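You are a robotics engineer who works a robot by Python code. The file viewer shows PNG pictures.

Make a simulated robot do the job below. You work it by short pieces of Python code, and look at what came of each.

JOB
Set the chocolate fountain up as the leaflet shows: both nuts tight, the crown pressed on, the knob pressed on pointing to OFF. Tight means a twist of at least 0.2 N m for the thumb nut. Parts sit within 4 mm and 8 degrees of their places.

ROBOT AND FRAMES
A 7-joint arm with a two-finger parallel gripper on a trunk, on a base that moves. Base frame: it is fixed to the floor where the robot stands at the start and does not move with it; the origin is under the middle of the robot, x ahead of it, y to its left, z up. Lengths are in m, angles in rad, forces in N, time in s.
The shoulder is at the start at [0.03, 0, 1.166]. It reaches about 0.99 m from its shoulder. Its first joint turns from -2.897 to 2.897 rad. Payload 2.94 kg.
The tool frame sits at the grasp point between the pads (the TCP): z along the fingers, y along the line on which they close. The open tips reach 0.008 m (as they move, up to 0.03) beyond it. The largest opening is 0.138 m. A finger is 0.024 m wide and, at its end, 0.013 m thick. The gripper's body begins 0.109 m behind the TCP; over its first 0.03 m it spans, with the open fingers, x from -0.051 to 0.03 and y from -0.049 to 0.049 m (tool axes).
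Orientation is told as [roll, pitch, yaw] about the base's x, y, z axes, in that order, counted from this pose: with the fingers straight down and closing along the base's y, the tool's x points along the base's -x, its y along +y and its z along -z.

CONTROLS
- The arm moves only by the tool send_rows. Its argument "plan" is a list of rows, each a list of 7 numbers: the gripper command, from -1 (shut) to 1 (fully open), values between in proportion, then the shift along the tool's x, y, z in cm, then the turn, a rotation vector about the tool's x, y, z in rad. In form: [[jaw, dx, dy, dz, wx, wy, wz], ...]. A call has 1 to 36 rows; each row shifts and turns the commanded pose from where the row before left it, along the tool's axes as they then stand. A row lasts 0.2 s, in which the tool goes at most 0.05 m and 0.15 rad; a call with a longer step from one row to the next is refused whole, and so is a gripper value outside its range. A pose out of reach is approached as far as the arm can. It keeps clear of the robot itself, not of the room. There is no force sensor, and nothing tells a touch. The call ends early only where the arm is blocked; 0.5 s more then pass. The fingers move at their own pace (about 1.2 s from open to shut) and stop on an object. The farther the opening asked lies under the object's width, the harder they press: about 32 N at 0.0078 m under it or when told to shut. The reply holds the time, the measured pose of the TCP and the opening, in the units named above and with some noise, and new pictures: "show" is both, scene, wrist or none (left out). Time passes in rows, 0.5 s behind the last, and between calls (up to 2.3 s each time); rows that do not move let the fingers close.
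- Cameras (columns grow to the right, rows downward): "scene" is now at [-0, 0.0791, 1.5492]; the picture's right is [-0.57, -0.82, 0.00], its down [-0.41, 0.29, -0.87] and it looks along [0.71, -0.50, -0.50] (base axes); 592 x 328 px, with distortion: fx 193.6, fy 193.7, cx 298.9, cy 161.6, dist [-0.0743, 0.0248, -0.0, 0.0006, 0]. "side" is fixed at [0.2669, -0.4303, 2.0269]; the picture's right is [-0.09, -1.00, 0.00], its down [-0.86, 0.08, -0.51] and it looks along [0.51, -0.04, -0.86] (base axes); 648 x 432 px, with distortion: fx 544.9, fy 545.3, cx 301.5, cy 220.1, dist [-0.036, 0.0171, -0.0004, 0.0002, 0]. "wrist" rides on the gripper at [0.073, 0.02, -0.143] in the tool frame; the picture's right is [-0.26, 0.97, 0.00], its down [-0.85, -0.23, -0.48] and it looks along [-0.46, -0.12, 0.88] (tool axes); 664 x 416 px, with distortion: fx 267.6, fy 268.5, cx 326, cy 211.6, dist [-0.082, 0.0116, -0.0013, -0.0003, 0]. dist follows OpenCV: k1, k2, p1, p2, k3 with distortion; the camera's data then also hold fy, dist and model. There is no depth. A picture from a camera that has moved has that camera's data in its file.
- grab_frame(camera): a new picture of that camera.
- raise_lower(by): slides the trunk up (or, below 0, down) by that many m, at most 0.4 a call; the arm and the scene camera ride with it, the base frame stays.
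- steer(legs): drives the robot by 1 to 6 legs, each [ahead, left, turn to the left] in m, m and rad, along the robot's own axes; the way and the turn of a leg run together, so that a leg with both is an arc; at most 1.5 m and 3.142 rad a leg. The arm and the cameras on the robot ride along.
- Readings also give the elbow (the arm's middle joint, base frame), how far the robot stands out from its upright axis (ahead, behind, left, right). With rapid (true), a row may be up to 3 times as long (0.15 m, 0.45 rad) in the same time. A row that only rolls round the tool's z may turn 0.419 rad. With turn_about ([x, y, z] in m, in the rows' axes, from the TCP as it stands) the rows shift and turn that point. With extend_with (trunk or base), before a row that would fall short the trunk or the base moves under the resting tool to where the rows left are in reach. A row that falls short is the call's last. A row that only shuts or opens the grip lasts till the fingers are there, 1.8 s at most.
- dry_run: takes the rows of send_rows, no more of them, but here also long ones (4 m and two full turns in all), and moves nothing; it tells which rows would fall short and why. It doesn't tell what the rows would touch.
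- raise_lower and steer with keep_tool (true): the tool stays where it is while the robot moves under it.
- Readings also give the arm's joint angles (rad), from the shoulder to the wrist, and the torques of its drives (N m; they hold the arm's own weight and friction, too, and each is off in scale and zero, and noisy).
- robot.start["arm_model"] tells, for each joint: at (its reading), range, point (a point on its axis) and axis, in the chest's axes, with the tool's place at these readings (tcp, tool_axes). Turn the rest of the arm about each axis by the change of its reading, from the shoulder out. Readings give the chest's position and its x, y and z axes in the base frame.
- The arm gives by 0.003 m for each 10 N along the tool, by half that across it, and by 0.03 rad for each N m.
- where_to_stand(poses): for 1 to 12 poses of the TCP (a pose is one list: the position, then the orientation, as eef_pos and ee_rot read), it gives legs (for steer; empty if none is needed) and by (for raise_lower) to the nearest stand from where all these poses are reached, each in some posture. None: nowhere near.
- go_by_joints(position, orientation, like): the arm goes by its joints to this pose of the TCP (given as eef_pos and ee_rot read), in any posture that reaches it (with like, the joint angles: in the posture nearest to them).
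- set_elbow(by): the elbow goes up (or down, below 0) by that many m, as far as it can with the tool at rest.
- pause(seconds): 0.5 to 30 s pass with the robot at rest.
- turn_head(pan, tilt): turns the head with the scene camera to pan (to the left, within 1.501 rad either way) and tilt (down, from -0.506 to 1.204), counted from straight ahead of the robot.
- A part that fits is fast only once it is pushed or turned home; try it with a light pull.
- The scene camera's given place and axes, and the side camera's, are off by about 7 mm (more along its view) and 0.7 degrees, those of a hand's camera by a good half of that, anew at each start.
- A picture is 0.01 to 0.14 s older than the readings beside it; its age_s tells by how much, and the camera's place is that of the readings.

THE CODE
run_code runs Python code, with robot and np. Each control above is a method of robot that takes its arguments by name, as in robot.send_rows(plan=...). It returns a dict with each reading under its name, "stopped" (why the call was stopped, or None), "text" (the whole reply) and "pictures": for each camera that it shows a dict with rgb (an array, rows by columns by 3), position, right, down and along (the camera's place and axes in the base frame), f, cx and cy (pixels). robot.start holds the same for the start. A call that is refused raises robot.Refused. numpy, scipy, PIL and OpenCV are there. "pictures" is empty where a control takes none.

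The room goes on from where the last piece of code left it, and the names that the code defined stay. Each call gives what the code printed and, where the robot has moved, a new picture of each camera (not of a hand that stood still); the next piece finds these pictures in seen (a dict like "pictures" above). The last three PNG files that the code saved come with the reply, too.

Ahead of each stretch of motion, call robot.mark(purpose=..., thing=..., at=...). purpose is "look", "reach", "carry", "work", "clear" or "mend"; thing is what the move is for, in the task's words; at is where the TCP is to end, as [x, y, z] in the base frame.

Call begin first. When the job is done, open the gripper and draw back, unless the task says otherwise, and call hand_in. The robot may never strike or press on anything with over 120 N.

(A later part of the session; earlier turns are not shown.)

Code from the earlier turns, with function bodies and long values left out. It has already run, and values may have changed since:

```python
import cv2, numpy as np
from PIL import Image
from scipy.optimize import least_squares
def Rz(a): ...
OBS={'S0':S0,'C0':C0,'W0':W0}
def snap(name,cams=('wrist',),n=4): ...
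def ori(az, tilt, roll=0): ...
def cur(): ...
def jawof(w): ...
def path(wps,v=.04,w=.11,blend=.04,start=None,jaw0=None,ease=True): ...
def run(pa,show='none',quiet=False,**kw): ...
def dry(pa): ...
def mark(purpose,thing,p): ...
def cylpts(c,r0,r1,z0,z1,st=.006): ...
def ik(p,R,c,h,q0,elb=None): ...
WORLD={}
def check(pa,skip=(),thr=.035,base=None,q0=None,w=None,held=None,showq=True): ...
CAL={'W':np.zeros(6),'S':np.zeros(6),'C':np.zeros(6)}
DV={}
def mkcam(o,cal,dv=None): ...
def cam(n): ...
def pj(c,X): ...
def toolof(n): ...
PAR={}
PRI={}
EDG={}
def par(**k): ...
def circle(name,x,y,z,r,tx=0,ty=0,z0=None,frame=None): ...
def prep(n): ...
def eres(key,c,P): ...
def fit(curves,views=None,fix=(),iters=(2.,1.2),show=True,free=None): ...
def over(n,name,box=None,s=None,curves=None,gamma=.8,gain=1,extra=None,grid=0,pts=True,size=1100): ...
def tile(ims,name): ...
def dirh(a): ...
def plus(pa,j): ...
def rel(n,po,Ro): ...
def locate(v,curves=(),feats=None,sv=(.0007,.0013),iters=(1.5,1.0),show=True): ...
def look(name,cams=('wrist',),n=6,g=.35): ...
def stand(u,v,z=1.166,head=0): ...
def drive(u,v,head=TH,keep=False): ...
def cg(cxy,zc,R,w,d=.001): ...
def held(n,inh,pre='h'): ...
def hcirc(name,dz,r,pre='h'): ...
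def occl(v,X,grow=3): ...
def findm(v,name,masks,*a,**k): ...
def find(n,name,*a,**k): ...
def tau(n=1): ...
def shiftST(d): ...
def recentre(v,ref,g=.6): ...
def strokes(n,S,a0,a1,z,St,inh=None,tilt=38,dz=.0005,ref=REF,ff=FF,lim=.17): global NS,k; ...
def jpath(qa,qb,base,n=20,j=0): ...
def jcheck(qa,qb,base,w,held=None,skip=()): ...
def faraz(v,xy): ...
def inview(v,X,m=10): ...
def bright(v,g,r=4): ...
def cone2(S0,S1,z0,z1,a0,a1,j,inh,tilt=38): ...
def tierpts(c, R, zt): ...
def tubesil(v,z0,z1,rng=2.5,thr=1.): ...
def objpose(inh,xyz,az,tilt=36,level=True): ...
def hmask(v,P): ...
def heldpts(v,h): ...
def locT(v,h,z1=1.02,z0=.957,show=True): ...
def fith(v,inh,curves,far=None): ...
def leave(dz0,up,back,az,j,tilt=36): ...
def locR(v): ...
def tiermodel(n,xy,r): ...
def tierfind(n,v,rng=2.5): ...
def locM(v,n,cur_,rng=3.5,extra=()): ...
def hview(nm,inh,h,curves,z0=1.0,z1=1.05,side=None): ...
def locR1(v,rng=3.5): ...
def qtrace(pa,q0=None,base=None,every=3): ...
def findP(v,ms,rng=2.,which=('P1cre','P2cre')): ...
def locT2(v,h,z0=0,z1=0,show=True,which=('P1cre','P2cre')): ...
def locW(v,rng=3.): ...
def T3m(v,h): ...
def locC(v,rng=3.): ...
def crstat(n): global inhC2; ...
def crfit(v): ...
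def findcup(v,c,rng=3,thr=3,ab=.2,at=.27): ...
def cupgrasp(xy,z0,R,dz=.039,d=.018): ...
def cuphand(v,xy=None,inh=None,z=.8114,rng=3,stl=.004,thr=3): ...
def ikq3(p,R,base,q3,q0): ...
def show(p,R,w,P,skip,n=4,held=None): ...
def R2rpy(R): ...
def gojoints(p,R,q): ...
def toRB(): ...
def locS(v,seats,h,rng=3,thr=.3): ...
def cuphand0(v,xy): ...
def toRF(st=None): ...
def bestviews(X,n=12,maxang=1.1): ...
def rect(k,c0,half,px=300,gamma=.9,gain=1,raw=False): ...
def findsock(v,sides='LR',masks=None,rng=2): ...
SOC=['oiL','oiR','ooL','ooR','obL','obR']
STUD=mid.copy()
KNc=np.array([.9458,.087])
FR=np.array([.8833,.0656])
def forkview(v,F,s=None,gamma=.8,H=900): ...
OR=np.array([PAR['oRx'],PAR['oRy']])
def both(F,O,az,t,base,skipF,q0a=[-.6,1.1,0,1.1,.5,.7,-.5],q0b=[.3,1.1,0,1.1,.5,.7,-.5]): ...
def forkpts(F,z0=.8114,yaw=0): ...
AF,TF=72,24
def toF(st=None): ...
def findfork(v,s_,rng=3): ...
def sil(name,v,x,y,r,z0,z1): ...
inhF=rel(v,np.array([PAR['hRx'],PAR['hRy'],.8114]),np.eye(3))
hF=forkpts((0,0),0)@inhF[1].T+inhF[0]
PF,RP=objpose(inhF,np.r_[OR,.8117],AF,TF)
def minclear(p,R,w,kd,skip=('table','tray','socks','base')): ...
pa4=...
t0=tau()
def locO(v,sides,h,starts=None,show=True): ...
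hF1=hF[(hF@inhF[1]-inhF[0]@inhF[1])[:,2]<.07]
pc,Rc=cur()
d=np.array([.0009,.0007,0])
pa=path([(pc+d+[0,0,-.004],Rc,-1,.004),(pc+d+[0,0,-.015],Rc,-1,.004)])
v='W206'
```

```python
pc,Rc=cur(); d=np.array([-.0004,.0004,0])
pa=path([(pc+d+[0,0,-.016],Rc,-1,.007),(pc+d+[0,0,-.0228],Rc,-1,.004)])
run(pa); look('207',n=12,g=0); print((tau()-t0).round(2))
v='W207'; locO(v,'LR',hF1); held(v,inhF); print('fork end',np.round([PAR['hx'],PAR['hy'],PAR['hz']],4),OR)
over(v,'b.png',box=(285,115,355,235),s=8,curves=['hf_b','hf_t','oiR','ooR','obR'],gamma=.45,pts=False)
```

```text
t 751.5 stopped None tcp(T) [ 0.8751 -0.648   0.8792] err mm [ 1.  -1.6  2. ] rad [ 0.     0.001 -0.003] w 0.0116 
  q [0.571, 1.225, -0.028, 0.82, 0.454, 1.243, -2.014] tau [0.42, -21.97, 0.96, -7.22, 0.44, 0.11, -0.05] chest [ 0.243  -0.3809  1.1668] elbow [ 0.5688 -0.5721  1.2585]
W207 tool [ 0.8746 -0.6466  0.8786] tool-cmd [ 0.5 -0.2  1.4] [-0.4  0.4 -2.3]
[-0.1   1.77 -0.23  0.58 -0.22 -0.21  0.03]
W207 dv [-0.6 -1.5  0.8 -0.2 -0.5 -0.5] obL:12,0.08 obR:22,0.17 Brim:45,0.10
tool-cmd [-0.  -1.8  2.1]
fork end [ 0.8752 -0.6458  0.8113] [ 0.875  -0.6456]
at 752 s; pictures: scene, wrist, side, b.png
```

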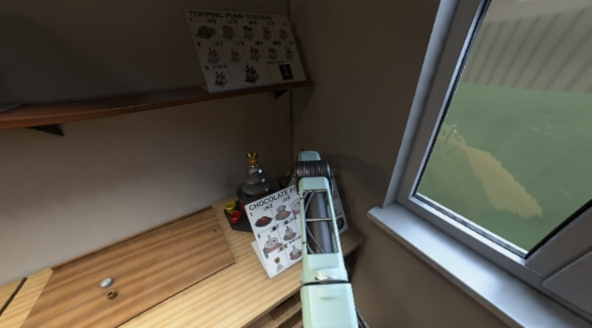

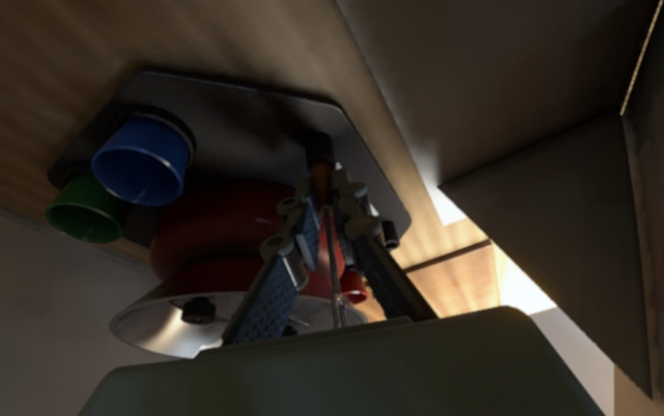

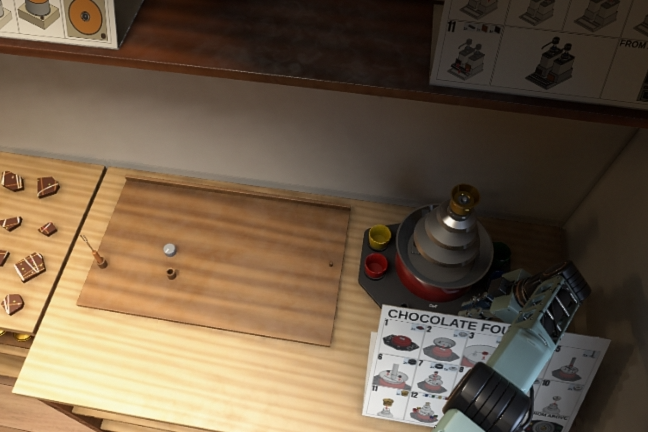

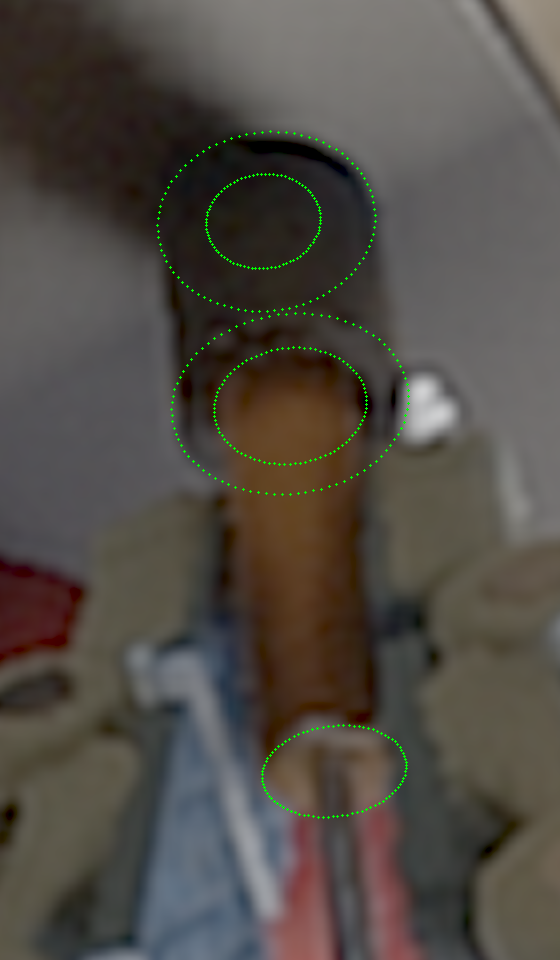

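```python
WORLD['forkR']=forkpts(OR,.8117)
J24=jawof(.024); JK=jawof(.046)
pc,Rc=cur(); f=dirh(AF); pc=pc+[0,0,.0012]
a_=[(pc,Rc,-1),(pc,Rc,J24)]
w_=[(pc+[0,0,.022]-.014*f,Rc,J24,.012),(pc+[.004,-.030,.055],Rc,J24,.025),(pc+[.009,-.028,.10],Rc,J24),(pc+[.006,-.020,.17],Rc,J24),(np.array([.875,-.60,1.085]),ori(70,26,0),JK)]
pa1=a_+path(w_,start=a_[-1][:2],jaw0=J24,v=.045)
check(pa1,thr=.05); q1=qtrace(pa1)
for i in range(1,len(pa1)): print(i,(pa1[i][0]-pc).round(3),show(pa1[i][0],pa1[i][1],(pa1[i][2]+1)/2*.138,None,('table','tray','socks','base'),3))
bK=stand(.244,-.10); sh=np.array([0,.28,0])
TK=48; AK=82; RK=ori(AK,TK,0); GK=cg(KNc,.8149,RK,.03); preK=GK+[0,0,.03]-.016*dirh(AK)
def toK(st=None): return path([(np.array([.925,-.08,.97]),ori(77,40,0),JK),(preK+[-.002,-.02,.03],RK,JK),(preK,RK,JK,.02)],start=st,jaw0=JK,v=.045)
pa2=toK((pa1[-1][0]+sh,pa1[-1][1])); check(pa2,q0=q1,base=bK,thr=.06); q2=qtrace(pa2,q1,bK)
pa3=path([(GK,RK,JK,.015)],start=pa2[-1][:2],jaw0=JK); check(pa3,q0=q2,base=bK,thr=.05); q3=qtrace(pa3,q2,bK)
RS=ori(AK-158,TK,0); PS=cg(STUD,.8152,RS,.03); hK=(cylpts(KNc,.0148,.0148,.8114,.83,.004)-GK)@RK
def toS(st=None,PS=PS,RS=RS): return path([(st[0]+[0,0,.03],st[1],-1,.025),(np.array([.955,.02,.93]),ori(62,42,0),-1),(np.array([.97,-.16,1.0]),ori(5,34,0),-1),(np.array([.905,-.36,.97]),ori(-55,42,0),-1),(PS+[-.010,.075,.085],RS,-1),(PS+[-.003,.018,.035],RS,-1,.03),(PS+[0,0,.018],RS,-1,.015)],start=st,jaw0=-1,v=.045)
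pa4=toS((GK,RK)); check(pa4,q0=q3,base=bK,thr=.06,w=.03,held=hK,skip=('knob',)); q4=qtrace(pa4,q3,bK)
q5,e,P=ik(PS,RS,*bK,q4); print(show(PS,RS,.042,P,('table','base')))
```

```text
rows 12 ik err 0.0001 reach 0.701 q [ 0.52  0.89 -0.03  0.88  0.47  1.47 -1.83] {'forkR': (-6, 'tip', 0), 'socks': (8, 'tip', 1), 'base': (9, 'tip', 1), 'leaflet': (21, 'wrist', 2), 'bowl': (21, 'tip', 6), 'table': (47, 'tip', 1)}
   max step [0.03 0.11 0.01 0.14 0.01 0.08 0.04] end [ 0.52  0.89 -0.03  0.88  0.47  1.47 -1.83]
1 [0. 0. 0.] 5:forkR/tip 20:leaflet/wrist 24:bowl/link
2 [-0.001 -0.002  0.003] 5:forkR/tip 20:leaflet/wrist 24:bowl/k1
3 [-0.002 -0.006  0.011] 6:forkR/tip 21:leaflet/wrist 23:bowl/k1
4 [-0.003 -0.013  0.023] 5:forkR/tip 24:bowl/k1 24:leaflet/body
5 [ 0.    -0.022  0.041] 4:forkR/tip 21:leaflet/body 26:bowl/tip
6 [ 0.005 -0.028  0.071] 1:forkR/tip 21:bowl/tip 21:leaflet/cam
7 [ 0.008 -0.026  0.111] 2:forkR/tip 28:leaflet/cam 51:bowl/tip
8 [ 0.007 -0.018  0.152] 37:forkR/tip 54:leaflet/cam 64:T2/tip
9 [0.004 0.006 0.183] 57:leaflet/k1 60:T2/tip 63:T3/tip
10 [0.002 0.035 0.2  ] 54:T3/tip 56:leaflet/k1 66:T2/tip
11 [0.001 0.046 0.207] 53:T3/tip 57:leaflet/k1 69:T2/tip
rows 13 ik err 0.0002 reach 0.667 q [ 0.2   1.25  0.27  1.04  0.72  0.98 -1.99] {'holders': (20, 'tip', 12), 'knob': (20, 'tip', 12), 'tray': (34, 'tip', 12), 'table': (45, 'tip', 12)}
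   max step [0.03 0.07 0.03 0.07 0.03 0.07 0.02] end [ 0.2   1.25  0.27  1.04  0.72  0.98 -1.99]
rows 5 ik err 0.0001 reach 0.657 q [ 0.17  1.32  0.27  0.99  0.73  0.96 -2.  ] {'tray': (4, 'tip', 4), 'holders': (7, 'k1', 4), 'knob': (8, 'tip', 4), 'table': (15, 'tip', 4)}
   max step [0.01 0.02 0.   0.02 0.   0.01 0.  ] end [ 0.17  1.32  0.27  0.99  0.73  0.96 -2.  ]
rows 33 ik err 0.0001 reach 0.656 q [-0.12  1.57 -1.22  1.22  1.01  0.46  0.57] {'base': (7, 'tip', 32), 'tray': (8, 'held', 0), 'bowl': (15, 'k1', 29), 'holders': (18, 'k1', 0), 'table': (19, 'held', 0), 'leaflet': (24, 'body', 28), 'socks': (25, 'held', 29), 'forkR': (49, 'tip', 32), 'T1': (59, 'body', 32)}
   max step [0.07 0.1  0.1  0.1  0.03 0.08 0.15] end [-0.12  1.57 -1.22  1.22  1.01  0.46  0.57]
21:socks/tip 24:bowl/link 30:leaflet/tip 48:forkR/tip
at 752 s; pictures: none, as the robot has not moved
```

```python
w_=[(pc+[0,0,.020]-.014*f,Rc,J24,.012),(pc+[-.002,-.040,.045],ori(72,20,0),J24,.022),(pc+[.004,-.052,.09],ori(72,15,0),J24,.035),(pc+[.004,-.045,.165],ori(72,16,0),J24),(np.array([.875,-.60,1.085]),ori(72,24,0),JK)]
pa1=a_+path(w_,start=a_[-1][:2],jaw0=J24,v=.045)
check(pa1,thr=.05); q1=qtrace(pa1)
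for i in range(1,len(pa1)): print(i,(pa1[i][0]-pc).round(3),show(pa1[i][0],pa1[i][1],(pa1[i][2]+1)/2*.138,None,('table','tray','socks','base'),3))
JK=jawof(.044)
pa2=toK((pa1[-1][0]+sh,pa1[-1][1])); q2=qtrace(pa2,q1,bK); q3=qtrace(pa3,q2,bK)
for tm,um,zm in ((34,.97,1.0),(22,.96,.98),(12,.94,.96),(22,.93,.95)):
    pa4=path([(GK+[0,0,.03],RK,-1,.025),(np.array([.95,.02,.92]),ori(62,(TK+tm)/2,0),-1),(np.array([um,-.16,zm]),ori(0,tm,0),-1),(np.array([.90,-.36,.97]),ori(-58,(TK+tm)/2,0),-1),(PS+[-.012,.075,.08],RS,-1),(PS+[-.004,.018,.033],RS,-1,.03),(PS+[0,0,.018],RS,-1,.015)],start=(GK,RK),jaw0=-1,v=.045)
    check(pa4,q0=q3,base=bK,thr=.04,w=.03,held=hK,skip=('knob','table','tray','base'))
```

```text
rows 13 ik err 0.0002 reach 0.704 q [ 0.5   0.9  -0.05  0.85  0.45  1.49 -1.85] {'forkR': (-6, 'tip', 0), 'socks': (8, 'tip', 1), 'base': (9, 'tip', 1), 'leaflet': (19, 'cam', 6), 'bowl': (24, 'k1', 2), 'table': (47, 'tip', 1)}
   max step [0.02 0.11 0.03 0.16 0.03 0.09 0.04] end [ 0.5   0.9  -0.05  0.85  0.45  1.49 -1.85]
1 [0. 0. 0.] 5:forkR/tip 20:leaflet/wrist 24:bowl/link
2 [-0.001 -0.002  0.003] 5:forkR/tip 20:leaflet/wrist 24:bowl/k1
3 [-0.002 -0.007  0.01 ] 6:forkR/tip 20:leaflet/wrist 24:bowl/k1
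4 [-0.003 -0.016  0.021] 5:forkR/tip 24:leaflet/body 26:bowl/k1
5 [-0.003 -0.029  0.035] 8:forkR/tip 20:leaflet/body 32:bowl/k1
6 [-0.    -0.042  0.057] 17:forkR/tip 19:leaflet/cam 35:bowl/tip
7 [ 0.003 -0.048  0.09 ] 21:forkR/tip 27:leaflet/cam 45:bowl/tip
8 [ 0.004 -0.048  0.13 ] 28:forkR/tip 53:leaflet/cam 73:bowl/tip
9 [ 0.003 -0.031  0.165] 54:forkR/tip 60:leaflet/link 78:T2/tip
10 [0.002 0.003 0.187] 56:leaflet/k1 65:T2/tip 67:T3/tip
11 [0.001 0.034 0.201] 55:T3/tip 56:leaflet/k1 67:T2/tip
12 [0.001 0.046 0.207] 53:T3/tip 57:leaflet/k1 69:T2/tip
   max step [0.03 0.07 0.04 0.08 0.03 0.07 0.02] end [ 0.2   1.25  0.26  1.04  0.73  0.99 -2.  ]
   max step [0.01 0.02 0.   0.02 0.   0.01 0.  ] end [ 0.17  1.31  0.26  0.99  0.74  0.96 -2.01]
rows 33 ik err 0.0001 reach 0.656 q [-0.12  1.56 -1.2   1.22  0.99  0.45  0.58] {'bowl': (16, 'k2', 32), 'holders': (18, 'k1', 0), 'socks': (23, 'held', 29), 'leaflet': (25, 'body', 28)}
rows 34 ik err 0.0001 reach 0.656 q [-0.1   1.52 -1.13  1.22  0.84  0.41  0.66] {'bowl': (16, 'k2', 33), 'holders': (18, 'k1', 0), 'socks': (23, 'held', 30), 'leaflet': (25, 'body', 29)}
rows 36 ik err 0.0001 reach 0.656 q [-0.09  1.5  -1.1   1.22  0.78  0.39  0.69] {'bowl': (16, 'k2', 35), 'holders': (18, 'k1', 0), 'socks': (23, 'held', 32), 'leaflet': (25, 'body', 31)}
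rows 34 ik err 0.0001 reach 0.656 q [-0.11  1.53 -1.15  1.22  0.88  0.42  0.64] {'bowl': (16, 'k2', 33), 'holders': (18, 'k1', 0), 'socks': (23, 'held', 30), 'leaflet': (25, 'body', 29)}
at 752 s; pictures: none, as the robot has not moved
```

```python
w_[-1]=(np.array([.87,-.60,1.085]),ori(72,24,0),JK)
pa1=a_+path(w_,start=a_[-1][:2],jaw0=J24,v=.045)
t_=dry(pa1); print(t_)
if 'every row' in t_:
    mark('clear','fork',pa1[-1][0]); r=run(pa1); snap('208',n=8)
    if not r['stopped']:
        mark('reach','knob',GK); drive(.244,-.10)
        pa2=toK(); check(pa2,thr=.06); run(pa2); look('209',n=10)
        v='W209'
        over(v,'a.png',box=(230,70,450,240),s=6,curves=['k_t','k_b','hbR','htR'],pts=False)
    over('W208','b.png',box=(130,0,450,240),s=4,curves=['Brim','oiL','oiR'],extra=[np.array([np.r_[OR,z] for z in np.arange(.84,.963,.01)])],gamma=.5)
```

```text
every row is in reach
t 754.8 stopped None tcp(T) [ 0.8707 -0.6014  1.0861] err mm [ 0.7 -1.4  1.1] rad [ 0.002 -0.005 -0.002] w 0.0446 
  q [0.52, 0.88, -0.012, 0.894, 0.424, 1.468, -1.85] tau [0.88, -21.27, 1.04, -8.71, 0.75, 0.3, -0.12] chest [ 0.2429 -0.3812  1.1668] elbow [ 0.5327 -0.5284  1.3679]
t 757.7 stopped None tcp(T) [ 0.8715 -0.3188  1.0854] err mm [-0.4 -0.7 -0.1] rad [-0.001 -0.006 -0.003] w 0.0446 
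  q [0.522, 0.881, -0.012, 0.89, 0.422, 1.471, -1.85] tau [0.89, -21.48, 0.9, -8.28, 0.69, 0.25, -0.09] chest [ 0.2448 -0.0993  1.1673] elbow [ 0.5379 -0.2494  1.3705]
  head 0.0014037574127495345 [0.669, 0.283, 0.283, 0.385]
rows 13 ik err 0.0000 reach 0.667 q [ 0.21  1.25  0.29  1.04  0.7   0.97 -1.99] {'knob': (20, 'tip', 12), 'holders': (20, 'tip', 12), 'tray': (34, 'tip', 12), 'table': (45, 'tip', 12)}
t 760.8 stopped None tcp(T) [0.9424 0.0538 0.8748] err mm [ 0.9 -2.5  1.2] rad [-0.001 -0.005 -0.004] w 0.0446 
  q [0.225, 1.251, 0.307, 1.038, 0.681, 0.969, -1.983] tau [0.09, -22.46, 3.82, -6.72, 1.0, 0.53, -0.03] chest [ 0.2448 -0.0998  1.1673] elbow [ 0.6193 -0.1653  1.2489]
W209 tool [0.9407 0.0527 0.8738] tool-cmd [-0.8 -3.6  0.2] [-2.4 -3.3 -2.6]
at 761 s; pictures: scene, wrist, side, a.png, b.png
```

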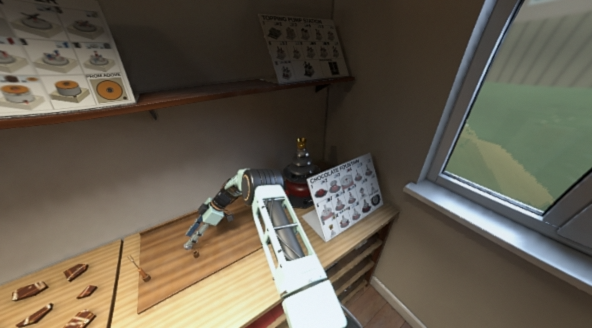

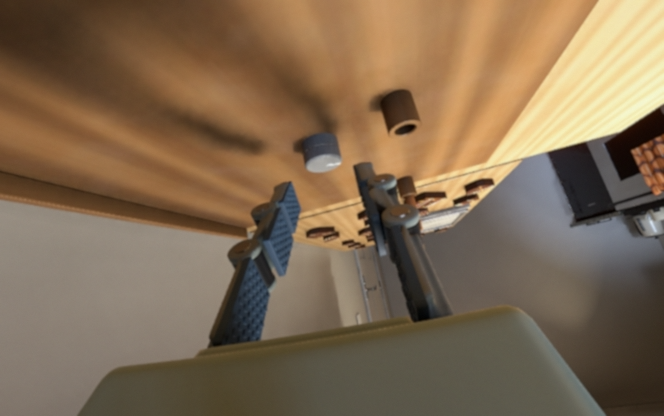

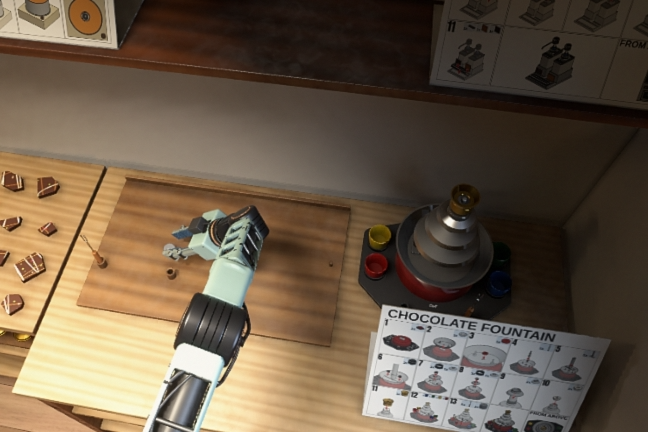

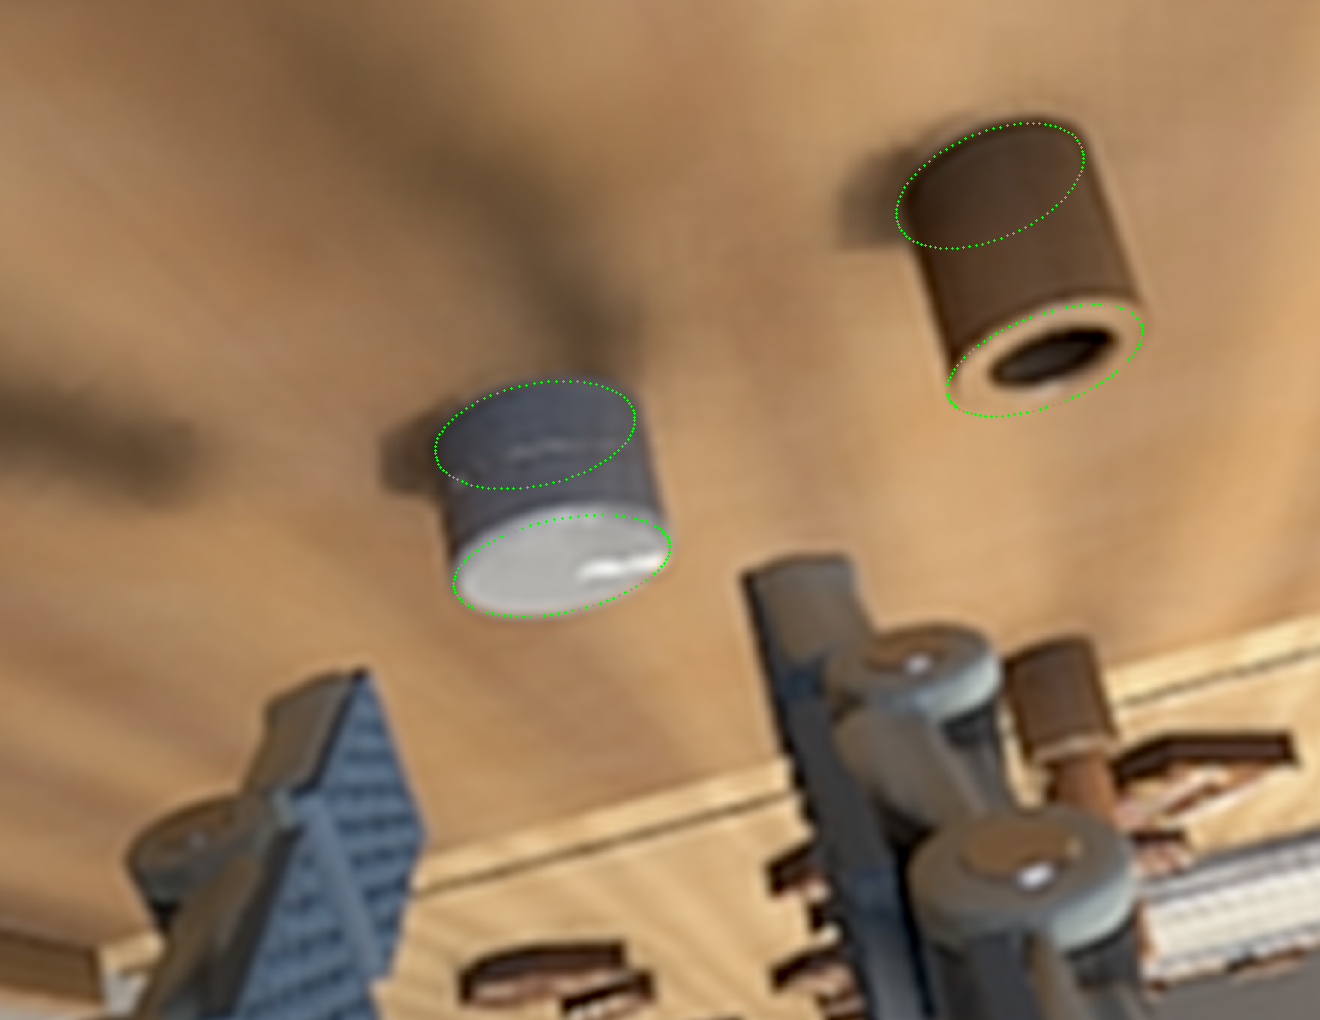

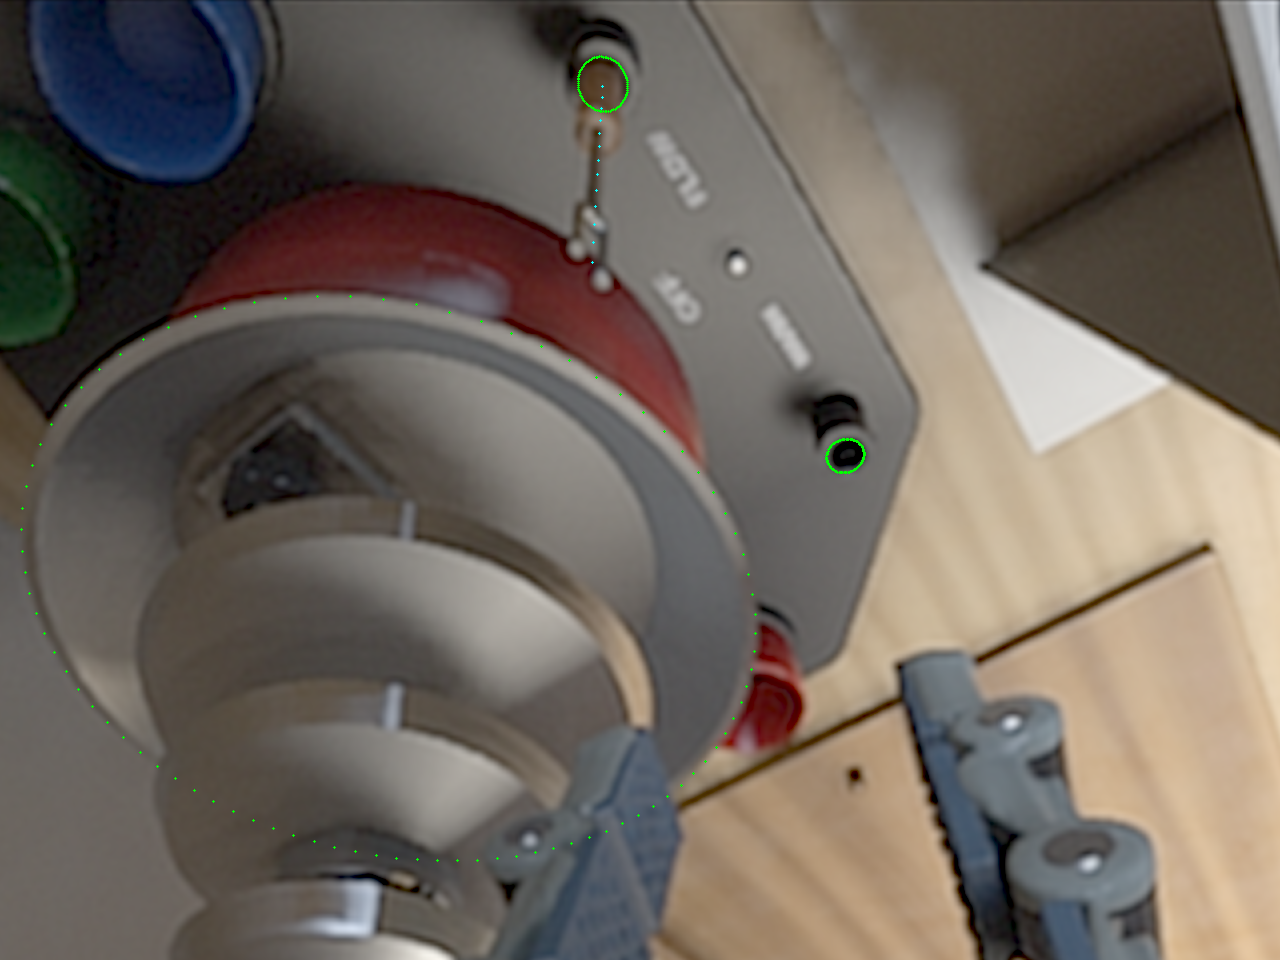

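```python
v='W209'
par(kx=(.9457,.002),ky=(.087,.003),kt=(.8295,.002),kr=(.0145,.0005),kb=(.8114,.0002),kbr=(.0143,.0005))
a=faraz(v,KNc); find(v,'k_t',3,arc=(0,1),thr=3,step=.8); find(v,'k_b',3,arc=(a+.3,a+.7),thr=2,step=.8)
cs=sil('ks',v,'kx','ky',.0146,.814,.827)
for c_ in cs: find(v,c_,2,thr=2,step=.6)
fit(['k_t','k_b']+cs,views=[v],free=['kx','ky','kt','kr','kbr'])
over(v,'a.png',box=(295,125,350,180),s=14,curves=['k_t','k_b']+cs)
def pointer(k,c0,half=.02,px=200):
    g=np.linspace(half,-half,px); U,V=np.meshgrid(g,g,indexing='ij'); X=np.c_[c0[0]+U.ravel(),c0[1]+V.ravel(),np.full(U.size,c0[2])]
    uv=pj(cam(k),X).reshape(px,px,2).astype(np.float32); im=cv2.remap(prep(k).astype(np.float32),uv[...,0],uv[...,1],cv2.INTER_CUBIC).mean(2)
    r=np.hypot(U,V); bg=np.median(im[r<.01]); w=np.clip(im-bg-.35*(im[r<.0125].max()-bg),0,None)*(r<.0165)
    n,lab=cv2.connectedComponents((w>0).astype(np.uint8)); k_=max(range(1,n),key=lambda i:w[lab==i].sum()); w=w*(lab==k_)
    m=np.array([(w*U).sum(),(w*V).sum()])/w.sum(); C=np.cov(np.c_[U.ravel(),V.ravel()].T,aweights=w.ravel()); e=np.linalg.eigh(C)[1][:,1]; e*=np.sign(e@m)
    return np.degrees(np.arctan2(e[1],e[0])),np.degrees(np.arctan2(m[1],m[0])),np.linalg.norm(m)
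for k in ['W16','W15','W14','W130','W131','W132','W91','W209']: print(k,np.round(pointer(k,[PAR['kx'],PAR['ky'],PAR['kt']]),4))
print(toolof(v)[0]-cur()[0])
```

```text
kx 945.0(0.1)  ky 85.6(0.4)  kt 830.0(0.2)  kr 15.2(0.1)  kbr 14.5(0.3)
    W209/k_t:103,0.29 W209/k_b:48,0.08 W209/ksa:24,0.12 W209/ksb:24,0.11
W16 [156.6241 158.6425   0.0048]
W15 [156.7302 162.4666   0.0052]
W14 [156.6419 142.2411   0.0058]
W130 [156.0273 135.3013   0.0066]
W131 [156.743  135.2644   0.0066]
W132 [156.608  136.2983   0.0066]
W91 [156.5573 134.934    0.007 ]
W209 [155.0842 134.0999   0.0095]
[-0.0007 -0.0025 -0.    ]
at 761 s; pictures: a.png
```

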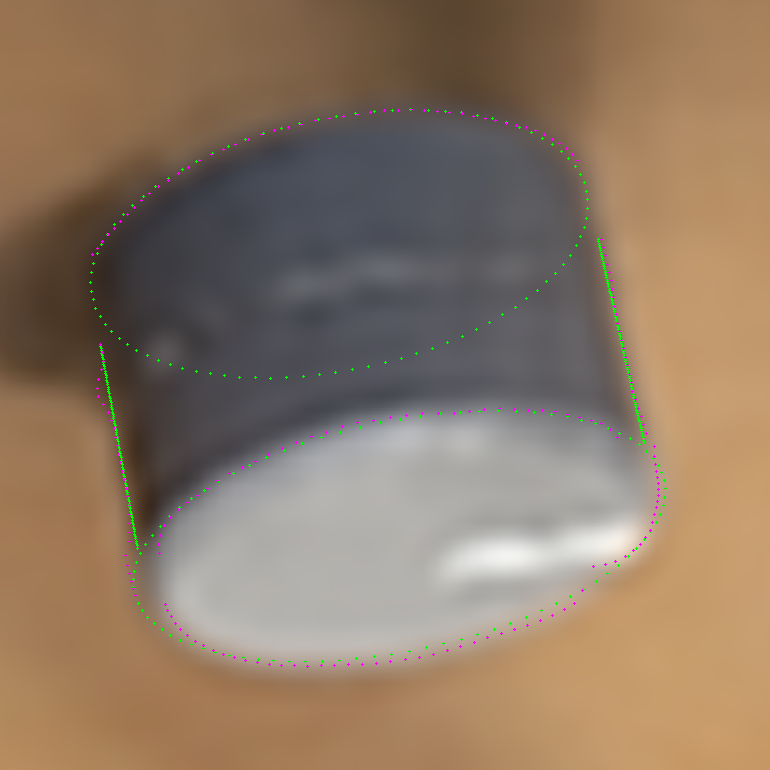

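```python
off=toolof(v)[0]-cur()[0]; shiftST(off*.8)
KNv=np.array([.9451,.0860]); GK=cg(KNv,.8150,RK,.03); J40=jawof(.040)
pa=path([(GK+[0,0,.010]-.005*dirh(AK),RK,J40),(GK,RK,J40,.01)])
check(pa,skip=('knob',)); mark('reach','knob',GK); t0=tau(); run(plus(pa,-1)); look('210',n=10); print((tau()-t0).round(2))
v='W210'
over(v,'a.png',box=(260,110,470,240),s=6,curves=['k_t','k_b','hbR','htR','hbL','htL'],pts=False)
```

```text
rows 4 ik err 0.0001 reach 0.656 q [ 0.2   1.32  0.31  1.    0.69  0.94 -1.99] {'tray': (4, 'tip', 3), 'holders': (10, 'k1', 3), 'table': (15, 'tip', 3)}
t 762.7 stopped None tcp(T) [0.9435 0.07   0.8434] err mm [ 0.5 -1.1 -0.3] rad [-0.001 -0.003 -0.003] w 0.0301 
  q [0.197, 1.323, 0.314, 0.991, 0.681, 0.937, -1.988] tau [0.3, -23.17, 4.05, -6.79, 1.0, 0.63, -0.06] chest [ 0.2447 -0.0987  1.1669] elbow [ 0.6288 -0.162   1.2227]
W210 tool [0.9424 0.0706 0.8441] tool-cmd [-0.6 -0.6  0.4] [-1.3 -2.7 -1.9]
[ 0.21 -0.71  0.23 -0.07  0.    0.1  -0.03]
at 763 s; pictures: scene, wrist, side, a.png
```

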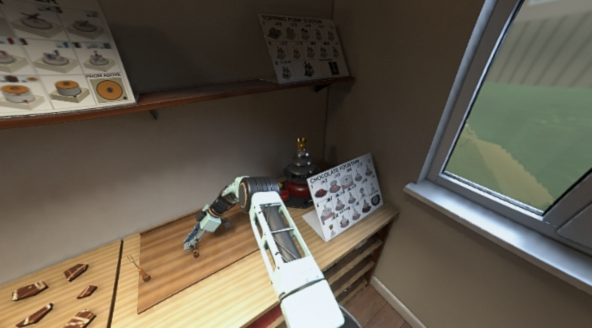

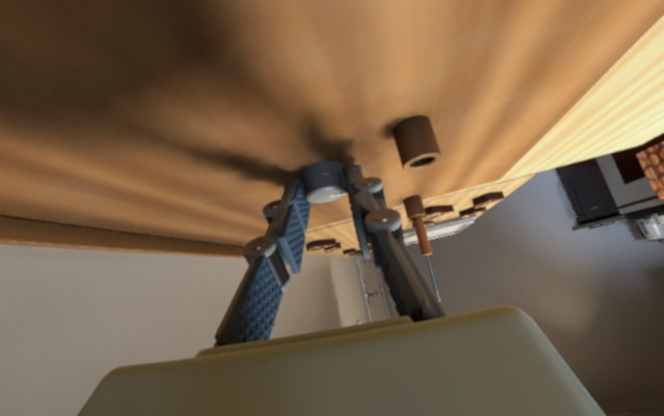

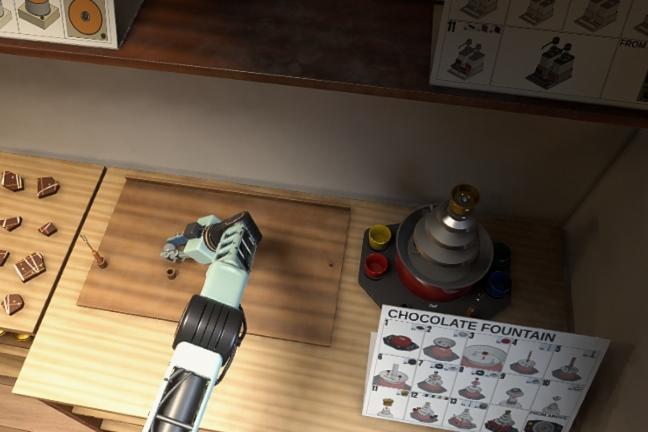

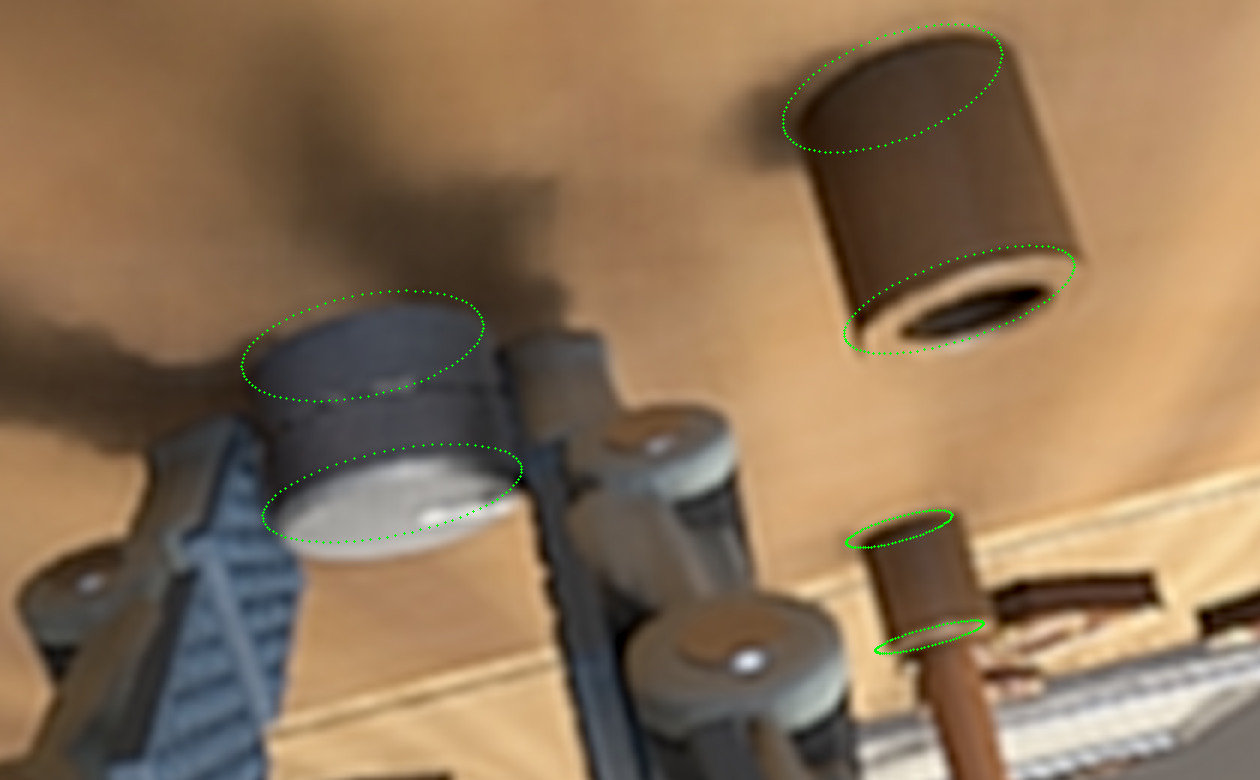

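```python
def bundle(views,curves,free,sv=(.0012,.002),iters=(1.5,1.0),show=True):
    rob=lambda e:np.sign(e)*np.sqrt(4*np.log1p(e*e/4))
    for it in list(iters)+[None]:
        keys=[k for k in EDG if k[0] in views and k[1] in curves and len(EDG[k]['d'])>4]
        def f(x):
            P=dict(PAR); P.update(zip(free,x)); r=[[(P[a]-PRI[a][0])/PRI[a][1] for a in free]]
            cs={}
            for i,v in enumerate(views):
                d=x[len(free)+6*i:len(free)+6*i+6]; cs[v]=mkcam(OBS[v],CAL['W'],d); r.append(d/np.repeat(sv,3))
            for k in keys: r.append(rob(eres(k,cs[k[0]],P)/.25)*.4*EDG[k]['kw']['wt']*min(1,np.sqrt(40/len(EDG[k]['d']))))
            return np.concatenate(r)
        s=least_squares(f,np.r_[[PAR[a] for a in free],np.concatenate([DV.get(v,np.zeros(6)) for v in views])],x_scale=1e-3,max_nfev=12)
        PAR.update(zip(free,s.x))
        for i,v in enumerate(views): DV[v]=s.x[len(free)+6*i:len(free)+6*i+6].copy()
        if it:
            for k in keys: find(*k,rng=it,**EDG[k]['kw'])
    sd=np.sqrt(np.diag(np.linalg.inv(s.jac.T@s.jac)))
    if show:
        print('  '.join('%s %.1f(%.1f)'%(a,PAR[a]*1e3,d*1e3) for a,d in zip(free,sd)))
        for v in views: print(v,(DV[v]*1e3).round(1),' '.join('%s:%d,%.2f'%(k[1],len(EDG[k]['d']),np.median(np.abs(eres(k,cam(v),PAR)))) for k in keys if k[0]==v and len(EDG[k]['d'])))
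    return s
par(hRx=(.8818,.002),hRy=(.0655,.002),kx=(.9455,.002),ky=(.0865,.002),kt=(.8297,.001),kr=(.0148,.0005),kbr=(.0145,.0005),kb=(.8114,.0001),hd_b=(.8114,.0001),hd_z=(.834,.001),hd_r=(.0108,.0005),k2x=(.9445,.002),k2y=(.088,.003))
circle('k2_t','k2x','k2y','kt','kr'); circle('k2_b','k2x','k2y','kb','kbr')
TV={'W209':'kR','W210':'2R','W91':'kR','W92':'kR','W15':'kR','W16':'k','W130':'k','W131':'k','W180':'k','W185':'R','W186':'R','W203':'R','W204':'R'}
def findtray(v,what,rng):
    if 'k' in what or '2' in what:
        p_='k' if 'k' in what else 'k2'; a=faraz(v,KNc); find(v,p_+'_t',rng,arc=((a-.2,a+.2),(a+.33,a+.67)),thr=3,step=.9); find(v,p_+'_b',rng,arc=(a+.32,a+.68),thr=2,step=.9)
    if 'R' in what:
        a=faraz(v,FR); find(v,'hbR',rng,arc=(a+.3,a+.7),pol=1,thr=1.5,step=.8); find(v,'htR',rng,arc=(a+.3,a+.7),pol=-1,thr=1.5,step=.8)
TC=['k_t','k_b','k2_t','k2_b','hbR','htR']
DV['W210']=np.array([0,-.001,.0012,0,0,0]); DVold={v:DV.get(v,np.zeros(6)).copy() for v in TV}
for v,w in TV.items():
    best=None
    for x0 in [DV.get(v,np.zeros(6)).copy()]+[np.r_[d,0,0,0] for d in np.r_[np.eye(3),-np.eye(3)]*.0015]:
        DV[v]=x0
        for k_ in [k_ for k_ in EDG if k_[0]==v and k_[1] in TC]: del EDG[k_]
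        findtray(v,w,3); locate(v,TC,sv=(.0015,.002),iters=(1.5,),show=False)
        sc=sum(np.sum(np.exp(-(eres(k_,cam(v),PAR)/.5)**2)) for k_ in EDG if k_[0]==v and k_[1] in TC and len(EDG[k_]['d']))
        if best is None or sc>best[0]: best=(sc,DV[v].copy())
    DV[v]=best[1]; findtray(v,w,2)
s=bundle(list(TV),TC,['hRx','hRy','kx','ky','kt','kr','kbr','hd_z','hd_r','k2x','k2y'])
ims=[]
for v in ['W209','W210','W91','W15']:
    im=over(v,None,curves=[c_ for c_ in TC if (v,c_) in EDG],size=700); ims.append(np.pad(im,((0,720-im.shape[0]),(0,720-im.shape[1]),(0,0))))
Image.fromarray(np.vstack([np.hstack(ims[:2]),np.hstack(ims[2:])])).save('a.png')
```

```text
hRx 882.2(0.4)  hRy 64.8(0.4)  kx 945.9(0.4)  ky 86.8(0.4)  kt 829.6(0.1)  kr 15.0(0.1)  kbr 14.8(0.1)  hd_z 834.4(0.1)  hd_r 10.6(0.1)  k2x 945.6(0.5)  k2y 86.7(0.5)
W209 [ 0.8  1.  -0.3  0.1 -1.   0.1] k_t:80,0.25 k_b:41,0.10 hbR:44,0.06 htR:44,0.09
W210 [ 1.   1.  -1.8 -1.1  0.4 -0.4] k2_t:59,0.21 k2_b:44,0.06 hbR:50,0.05 htR:50,0.12
W91 [ 1.2 -0.4  0.3 -0.6  0.7 -0.5] k_t:89,0.11 k_b:43,0.10 hbR:54,0.11 htR:54,0.16
W92 [-0.1 -0.  -0.6  0.1  0.1 -0.4] k_t:98,0.30 k_b:49,0.13 hbR:66,0.08 htR:69,0.08
W15 [-2.2  1.2  0.8 -0.5  0.  -0.5] k_t:114,0.15 k_b:60,0.07 hbR:63,0.14 htR:71,0.14
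W16 [-1.3  0.8 -0.7  0.4 -0.1 -0.2] k_t:152,0.15 k_b:71,0.09
W130 [-0.5 -0.7 -0.4 -0.2 -0.2 -0.3] k_t:118,0.18 k_b:60,0.09
W131 [-0.6 -0.2 -0.5  0.4  0.1 -0.2] k_t:148,0.15 k_b:74,0.06
W180 [ 0.3 -0.3 -0.1  0.1  0.7 -0.2] k_t:64,0.21 k_b:28,0.19
W185 [-0.3 -1.   0.4 -0.4  0.1 -0.6] hbR:30,0.07 htR:31,0.13
W186 [-0.7 -0.   0.4 -0.1  0.3 -0. ] hbR:34,0.06 htR:32,0.13
W203 [ 1.7 -0.1  0.3  0.1 -1.1 -0.6] hbR:34,0.07 htR:33,0.28
W204 [ 0.  -0.9  1.4 -1.2  0.4 -0.2] hbR:39,0.40 htR:32,0.27
at 763 s; pictures: a.png
```

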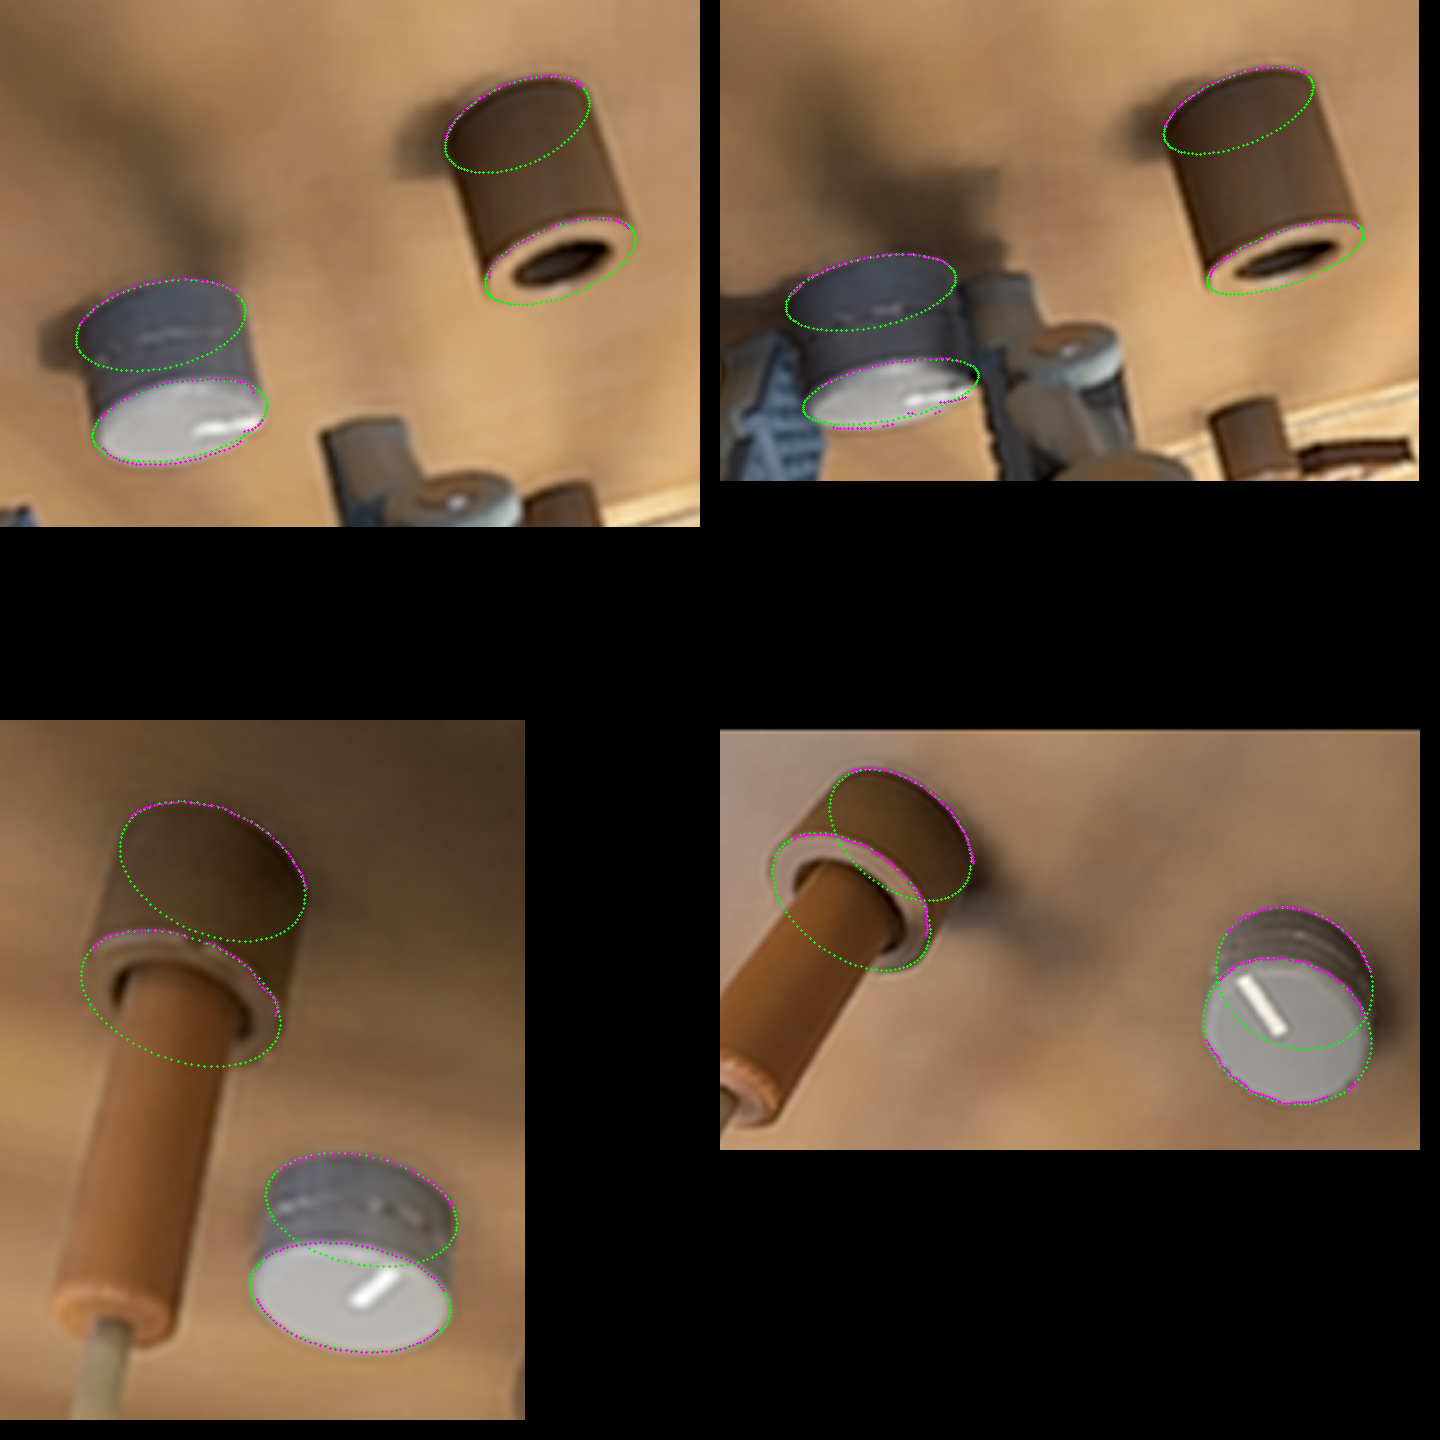

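```python
v='W210'; inhK=rel(v,np.array([.9457,.08675,.8114]),np.eye(3)); print(inhK[0],pointer(v,[.9457,.08675,.8298]),pointer('W209',[.9459,.0868,.8298]))
locO('W208','LR',None)
ims=[rect(k,np.r_[STUD+[.01,0],.8117],.06,px=600,gamma=.7) for k in ('W208','W202')]
for im in ims:
    y=int(300+.01/.12*600); cv2.circle(im,(300,y),3,(255,0,0),1); cv2.line(im,(300,y),(int(300+300*np.sin(.0167)),y-300),(255,0,0),1)
tile(ims,'a.png')
WORLD.pop('knob',None); hK=np.vstack([cylpts((0,0),.015,.015,0,.0183,.004)])@inhK[1].T+inhK[0]
p210,R210=toolof(v); RS=Rz(np.radians(-157.5))@R210; PS=np.r_[STUD,.8117]-RS@inhK[0]; print(PS,np.degrees(np.arctan2(RS[1,2],RS[0,2])))
pc,Rc=cur()
pa4=path([(pc+[0,0,.03],Rc,-1,.025),(np.array([.95,.02,.92]),ori(60,40,0),-1),(np.array([.95,-.16,.97]),ori(0,30,0),-1),(np.array([.895,-.36,.965]),ori(-58,40,0),-1),(PS+[-.015,.075,.078],RS,-1),(PS+[-.005,.018,.033],RS,-1,.03),(PS+[0,0,.017],RS,-1,.015)],v=.045)
check(pa4,thr=.04,w=.03,held=hK); qtrace(pa4); print(dry(pa4+[(PS,RS,-1)]))
```

```text
[0.0125 0.     0.032 ] (np.float64(151.8368119690654), np.float64(122.48303072308535), np.float64(0.009309663330753167)) (np.float64(155.19449513609885), np.float64(135.02619605168755), np.float64(0.009351376455086154))
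W208 dv [ 0.8  0.3  0.3 -0.4  1.6 -1.3] oiL:27,0.28 oiR:33,0.40 ooL:17,0.29 ooR:23,0.27 obL:17,0.17 obR:19,0.45 Brim:88,0.24
tool-cmd [ -72.3 -672.2  241.8]
[ 0.8724 -0.5588  0.8425] -75.76549093191878
rows 33 ik err 0.0001 reach 0.654 q [-0.11  1.56 -1.19  1.22  0.97  0.43  0.58] {'base': (7, 'tip', 32), 'tray': (10, 'held', 0), 'holders': (17, 'k1', 0), 'bowl': (18, 'link', 32), 'table': (21, 'held', 0), 'socks': (23, 'held', 29), 'leaflet': (24, 'body', 28)}
   max step [0.07 0.1  0.11 0.1  0.03 0.09 0.14] end [-0.11  1.56 -1.19  1.22  0.97  0.43  0.58]
every row is in reach
at 763 s; pictures: scene, wrist, side, a.png
```

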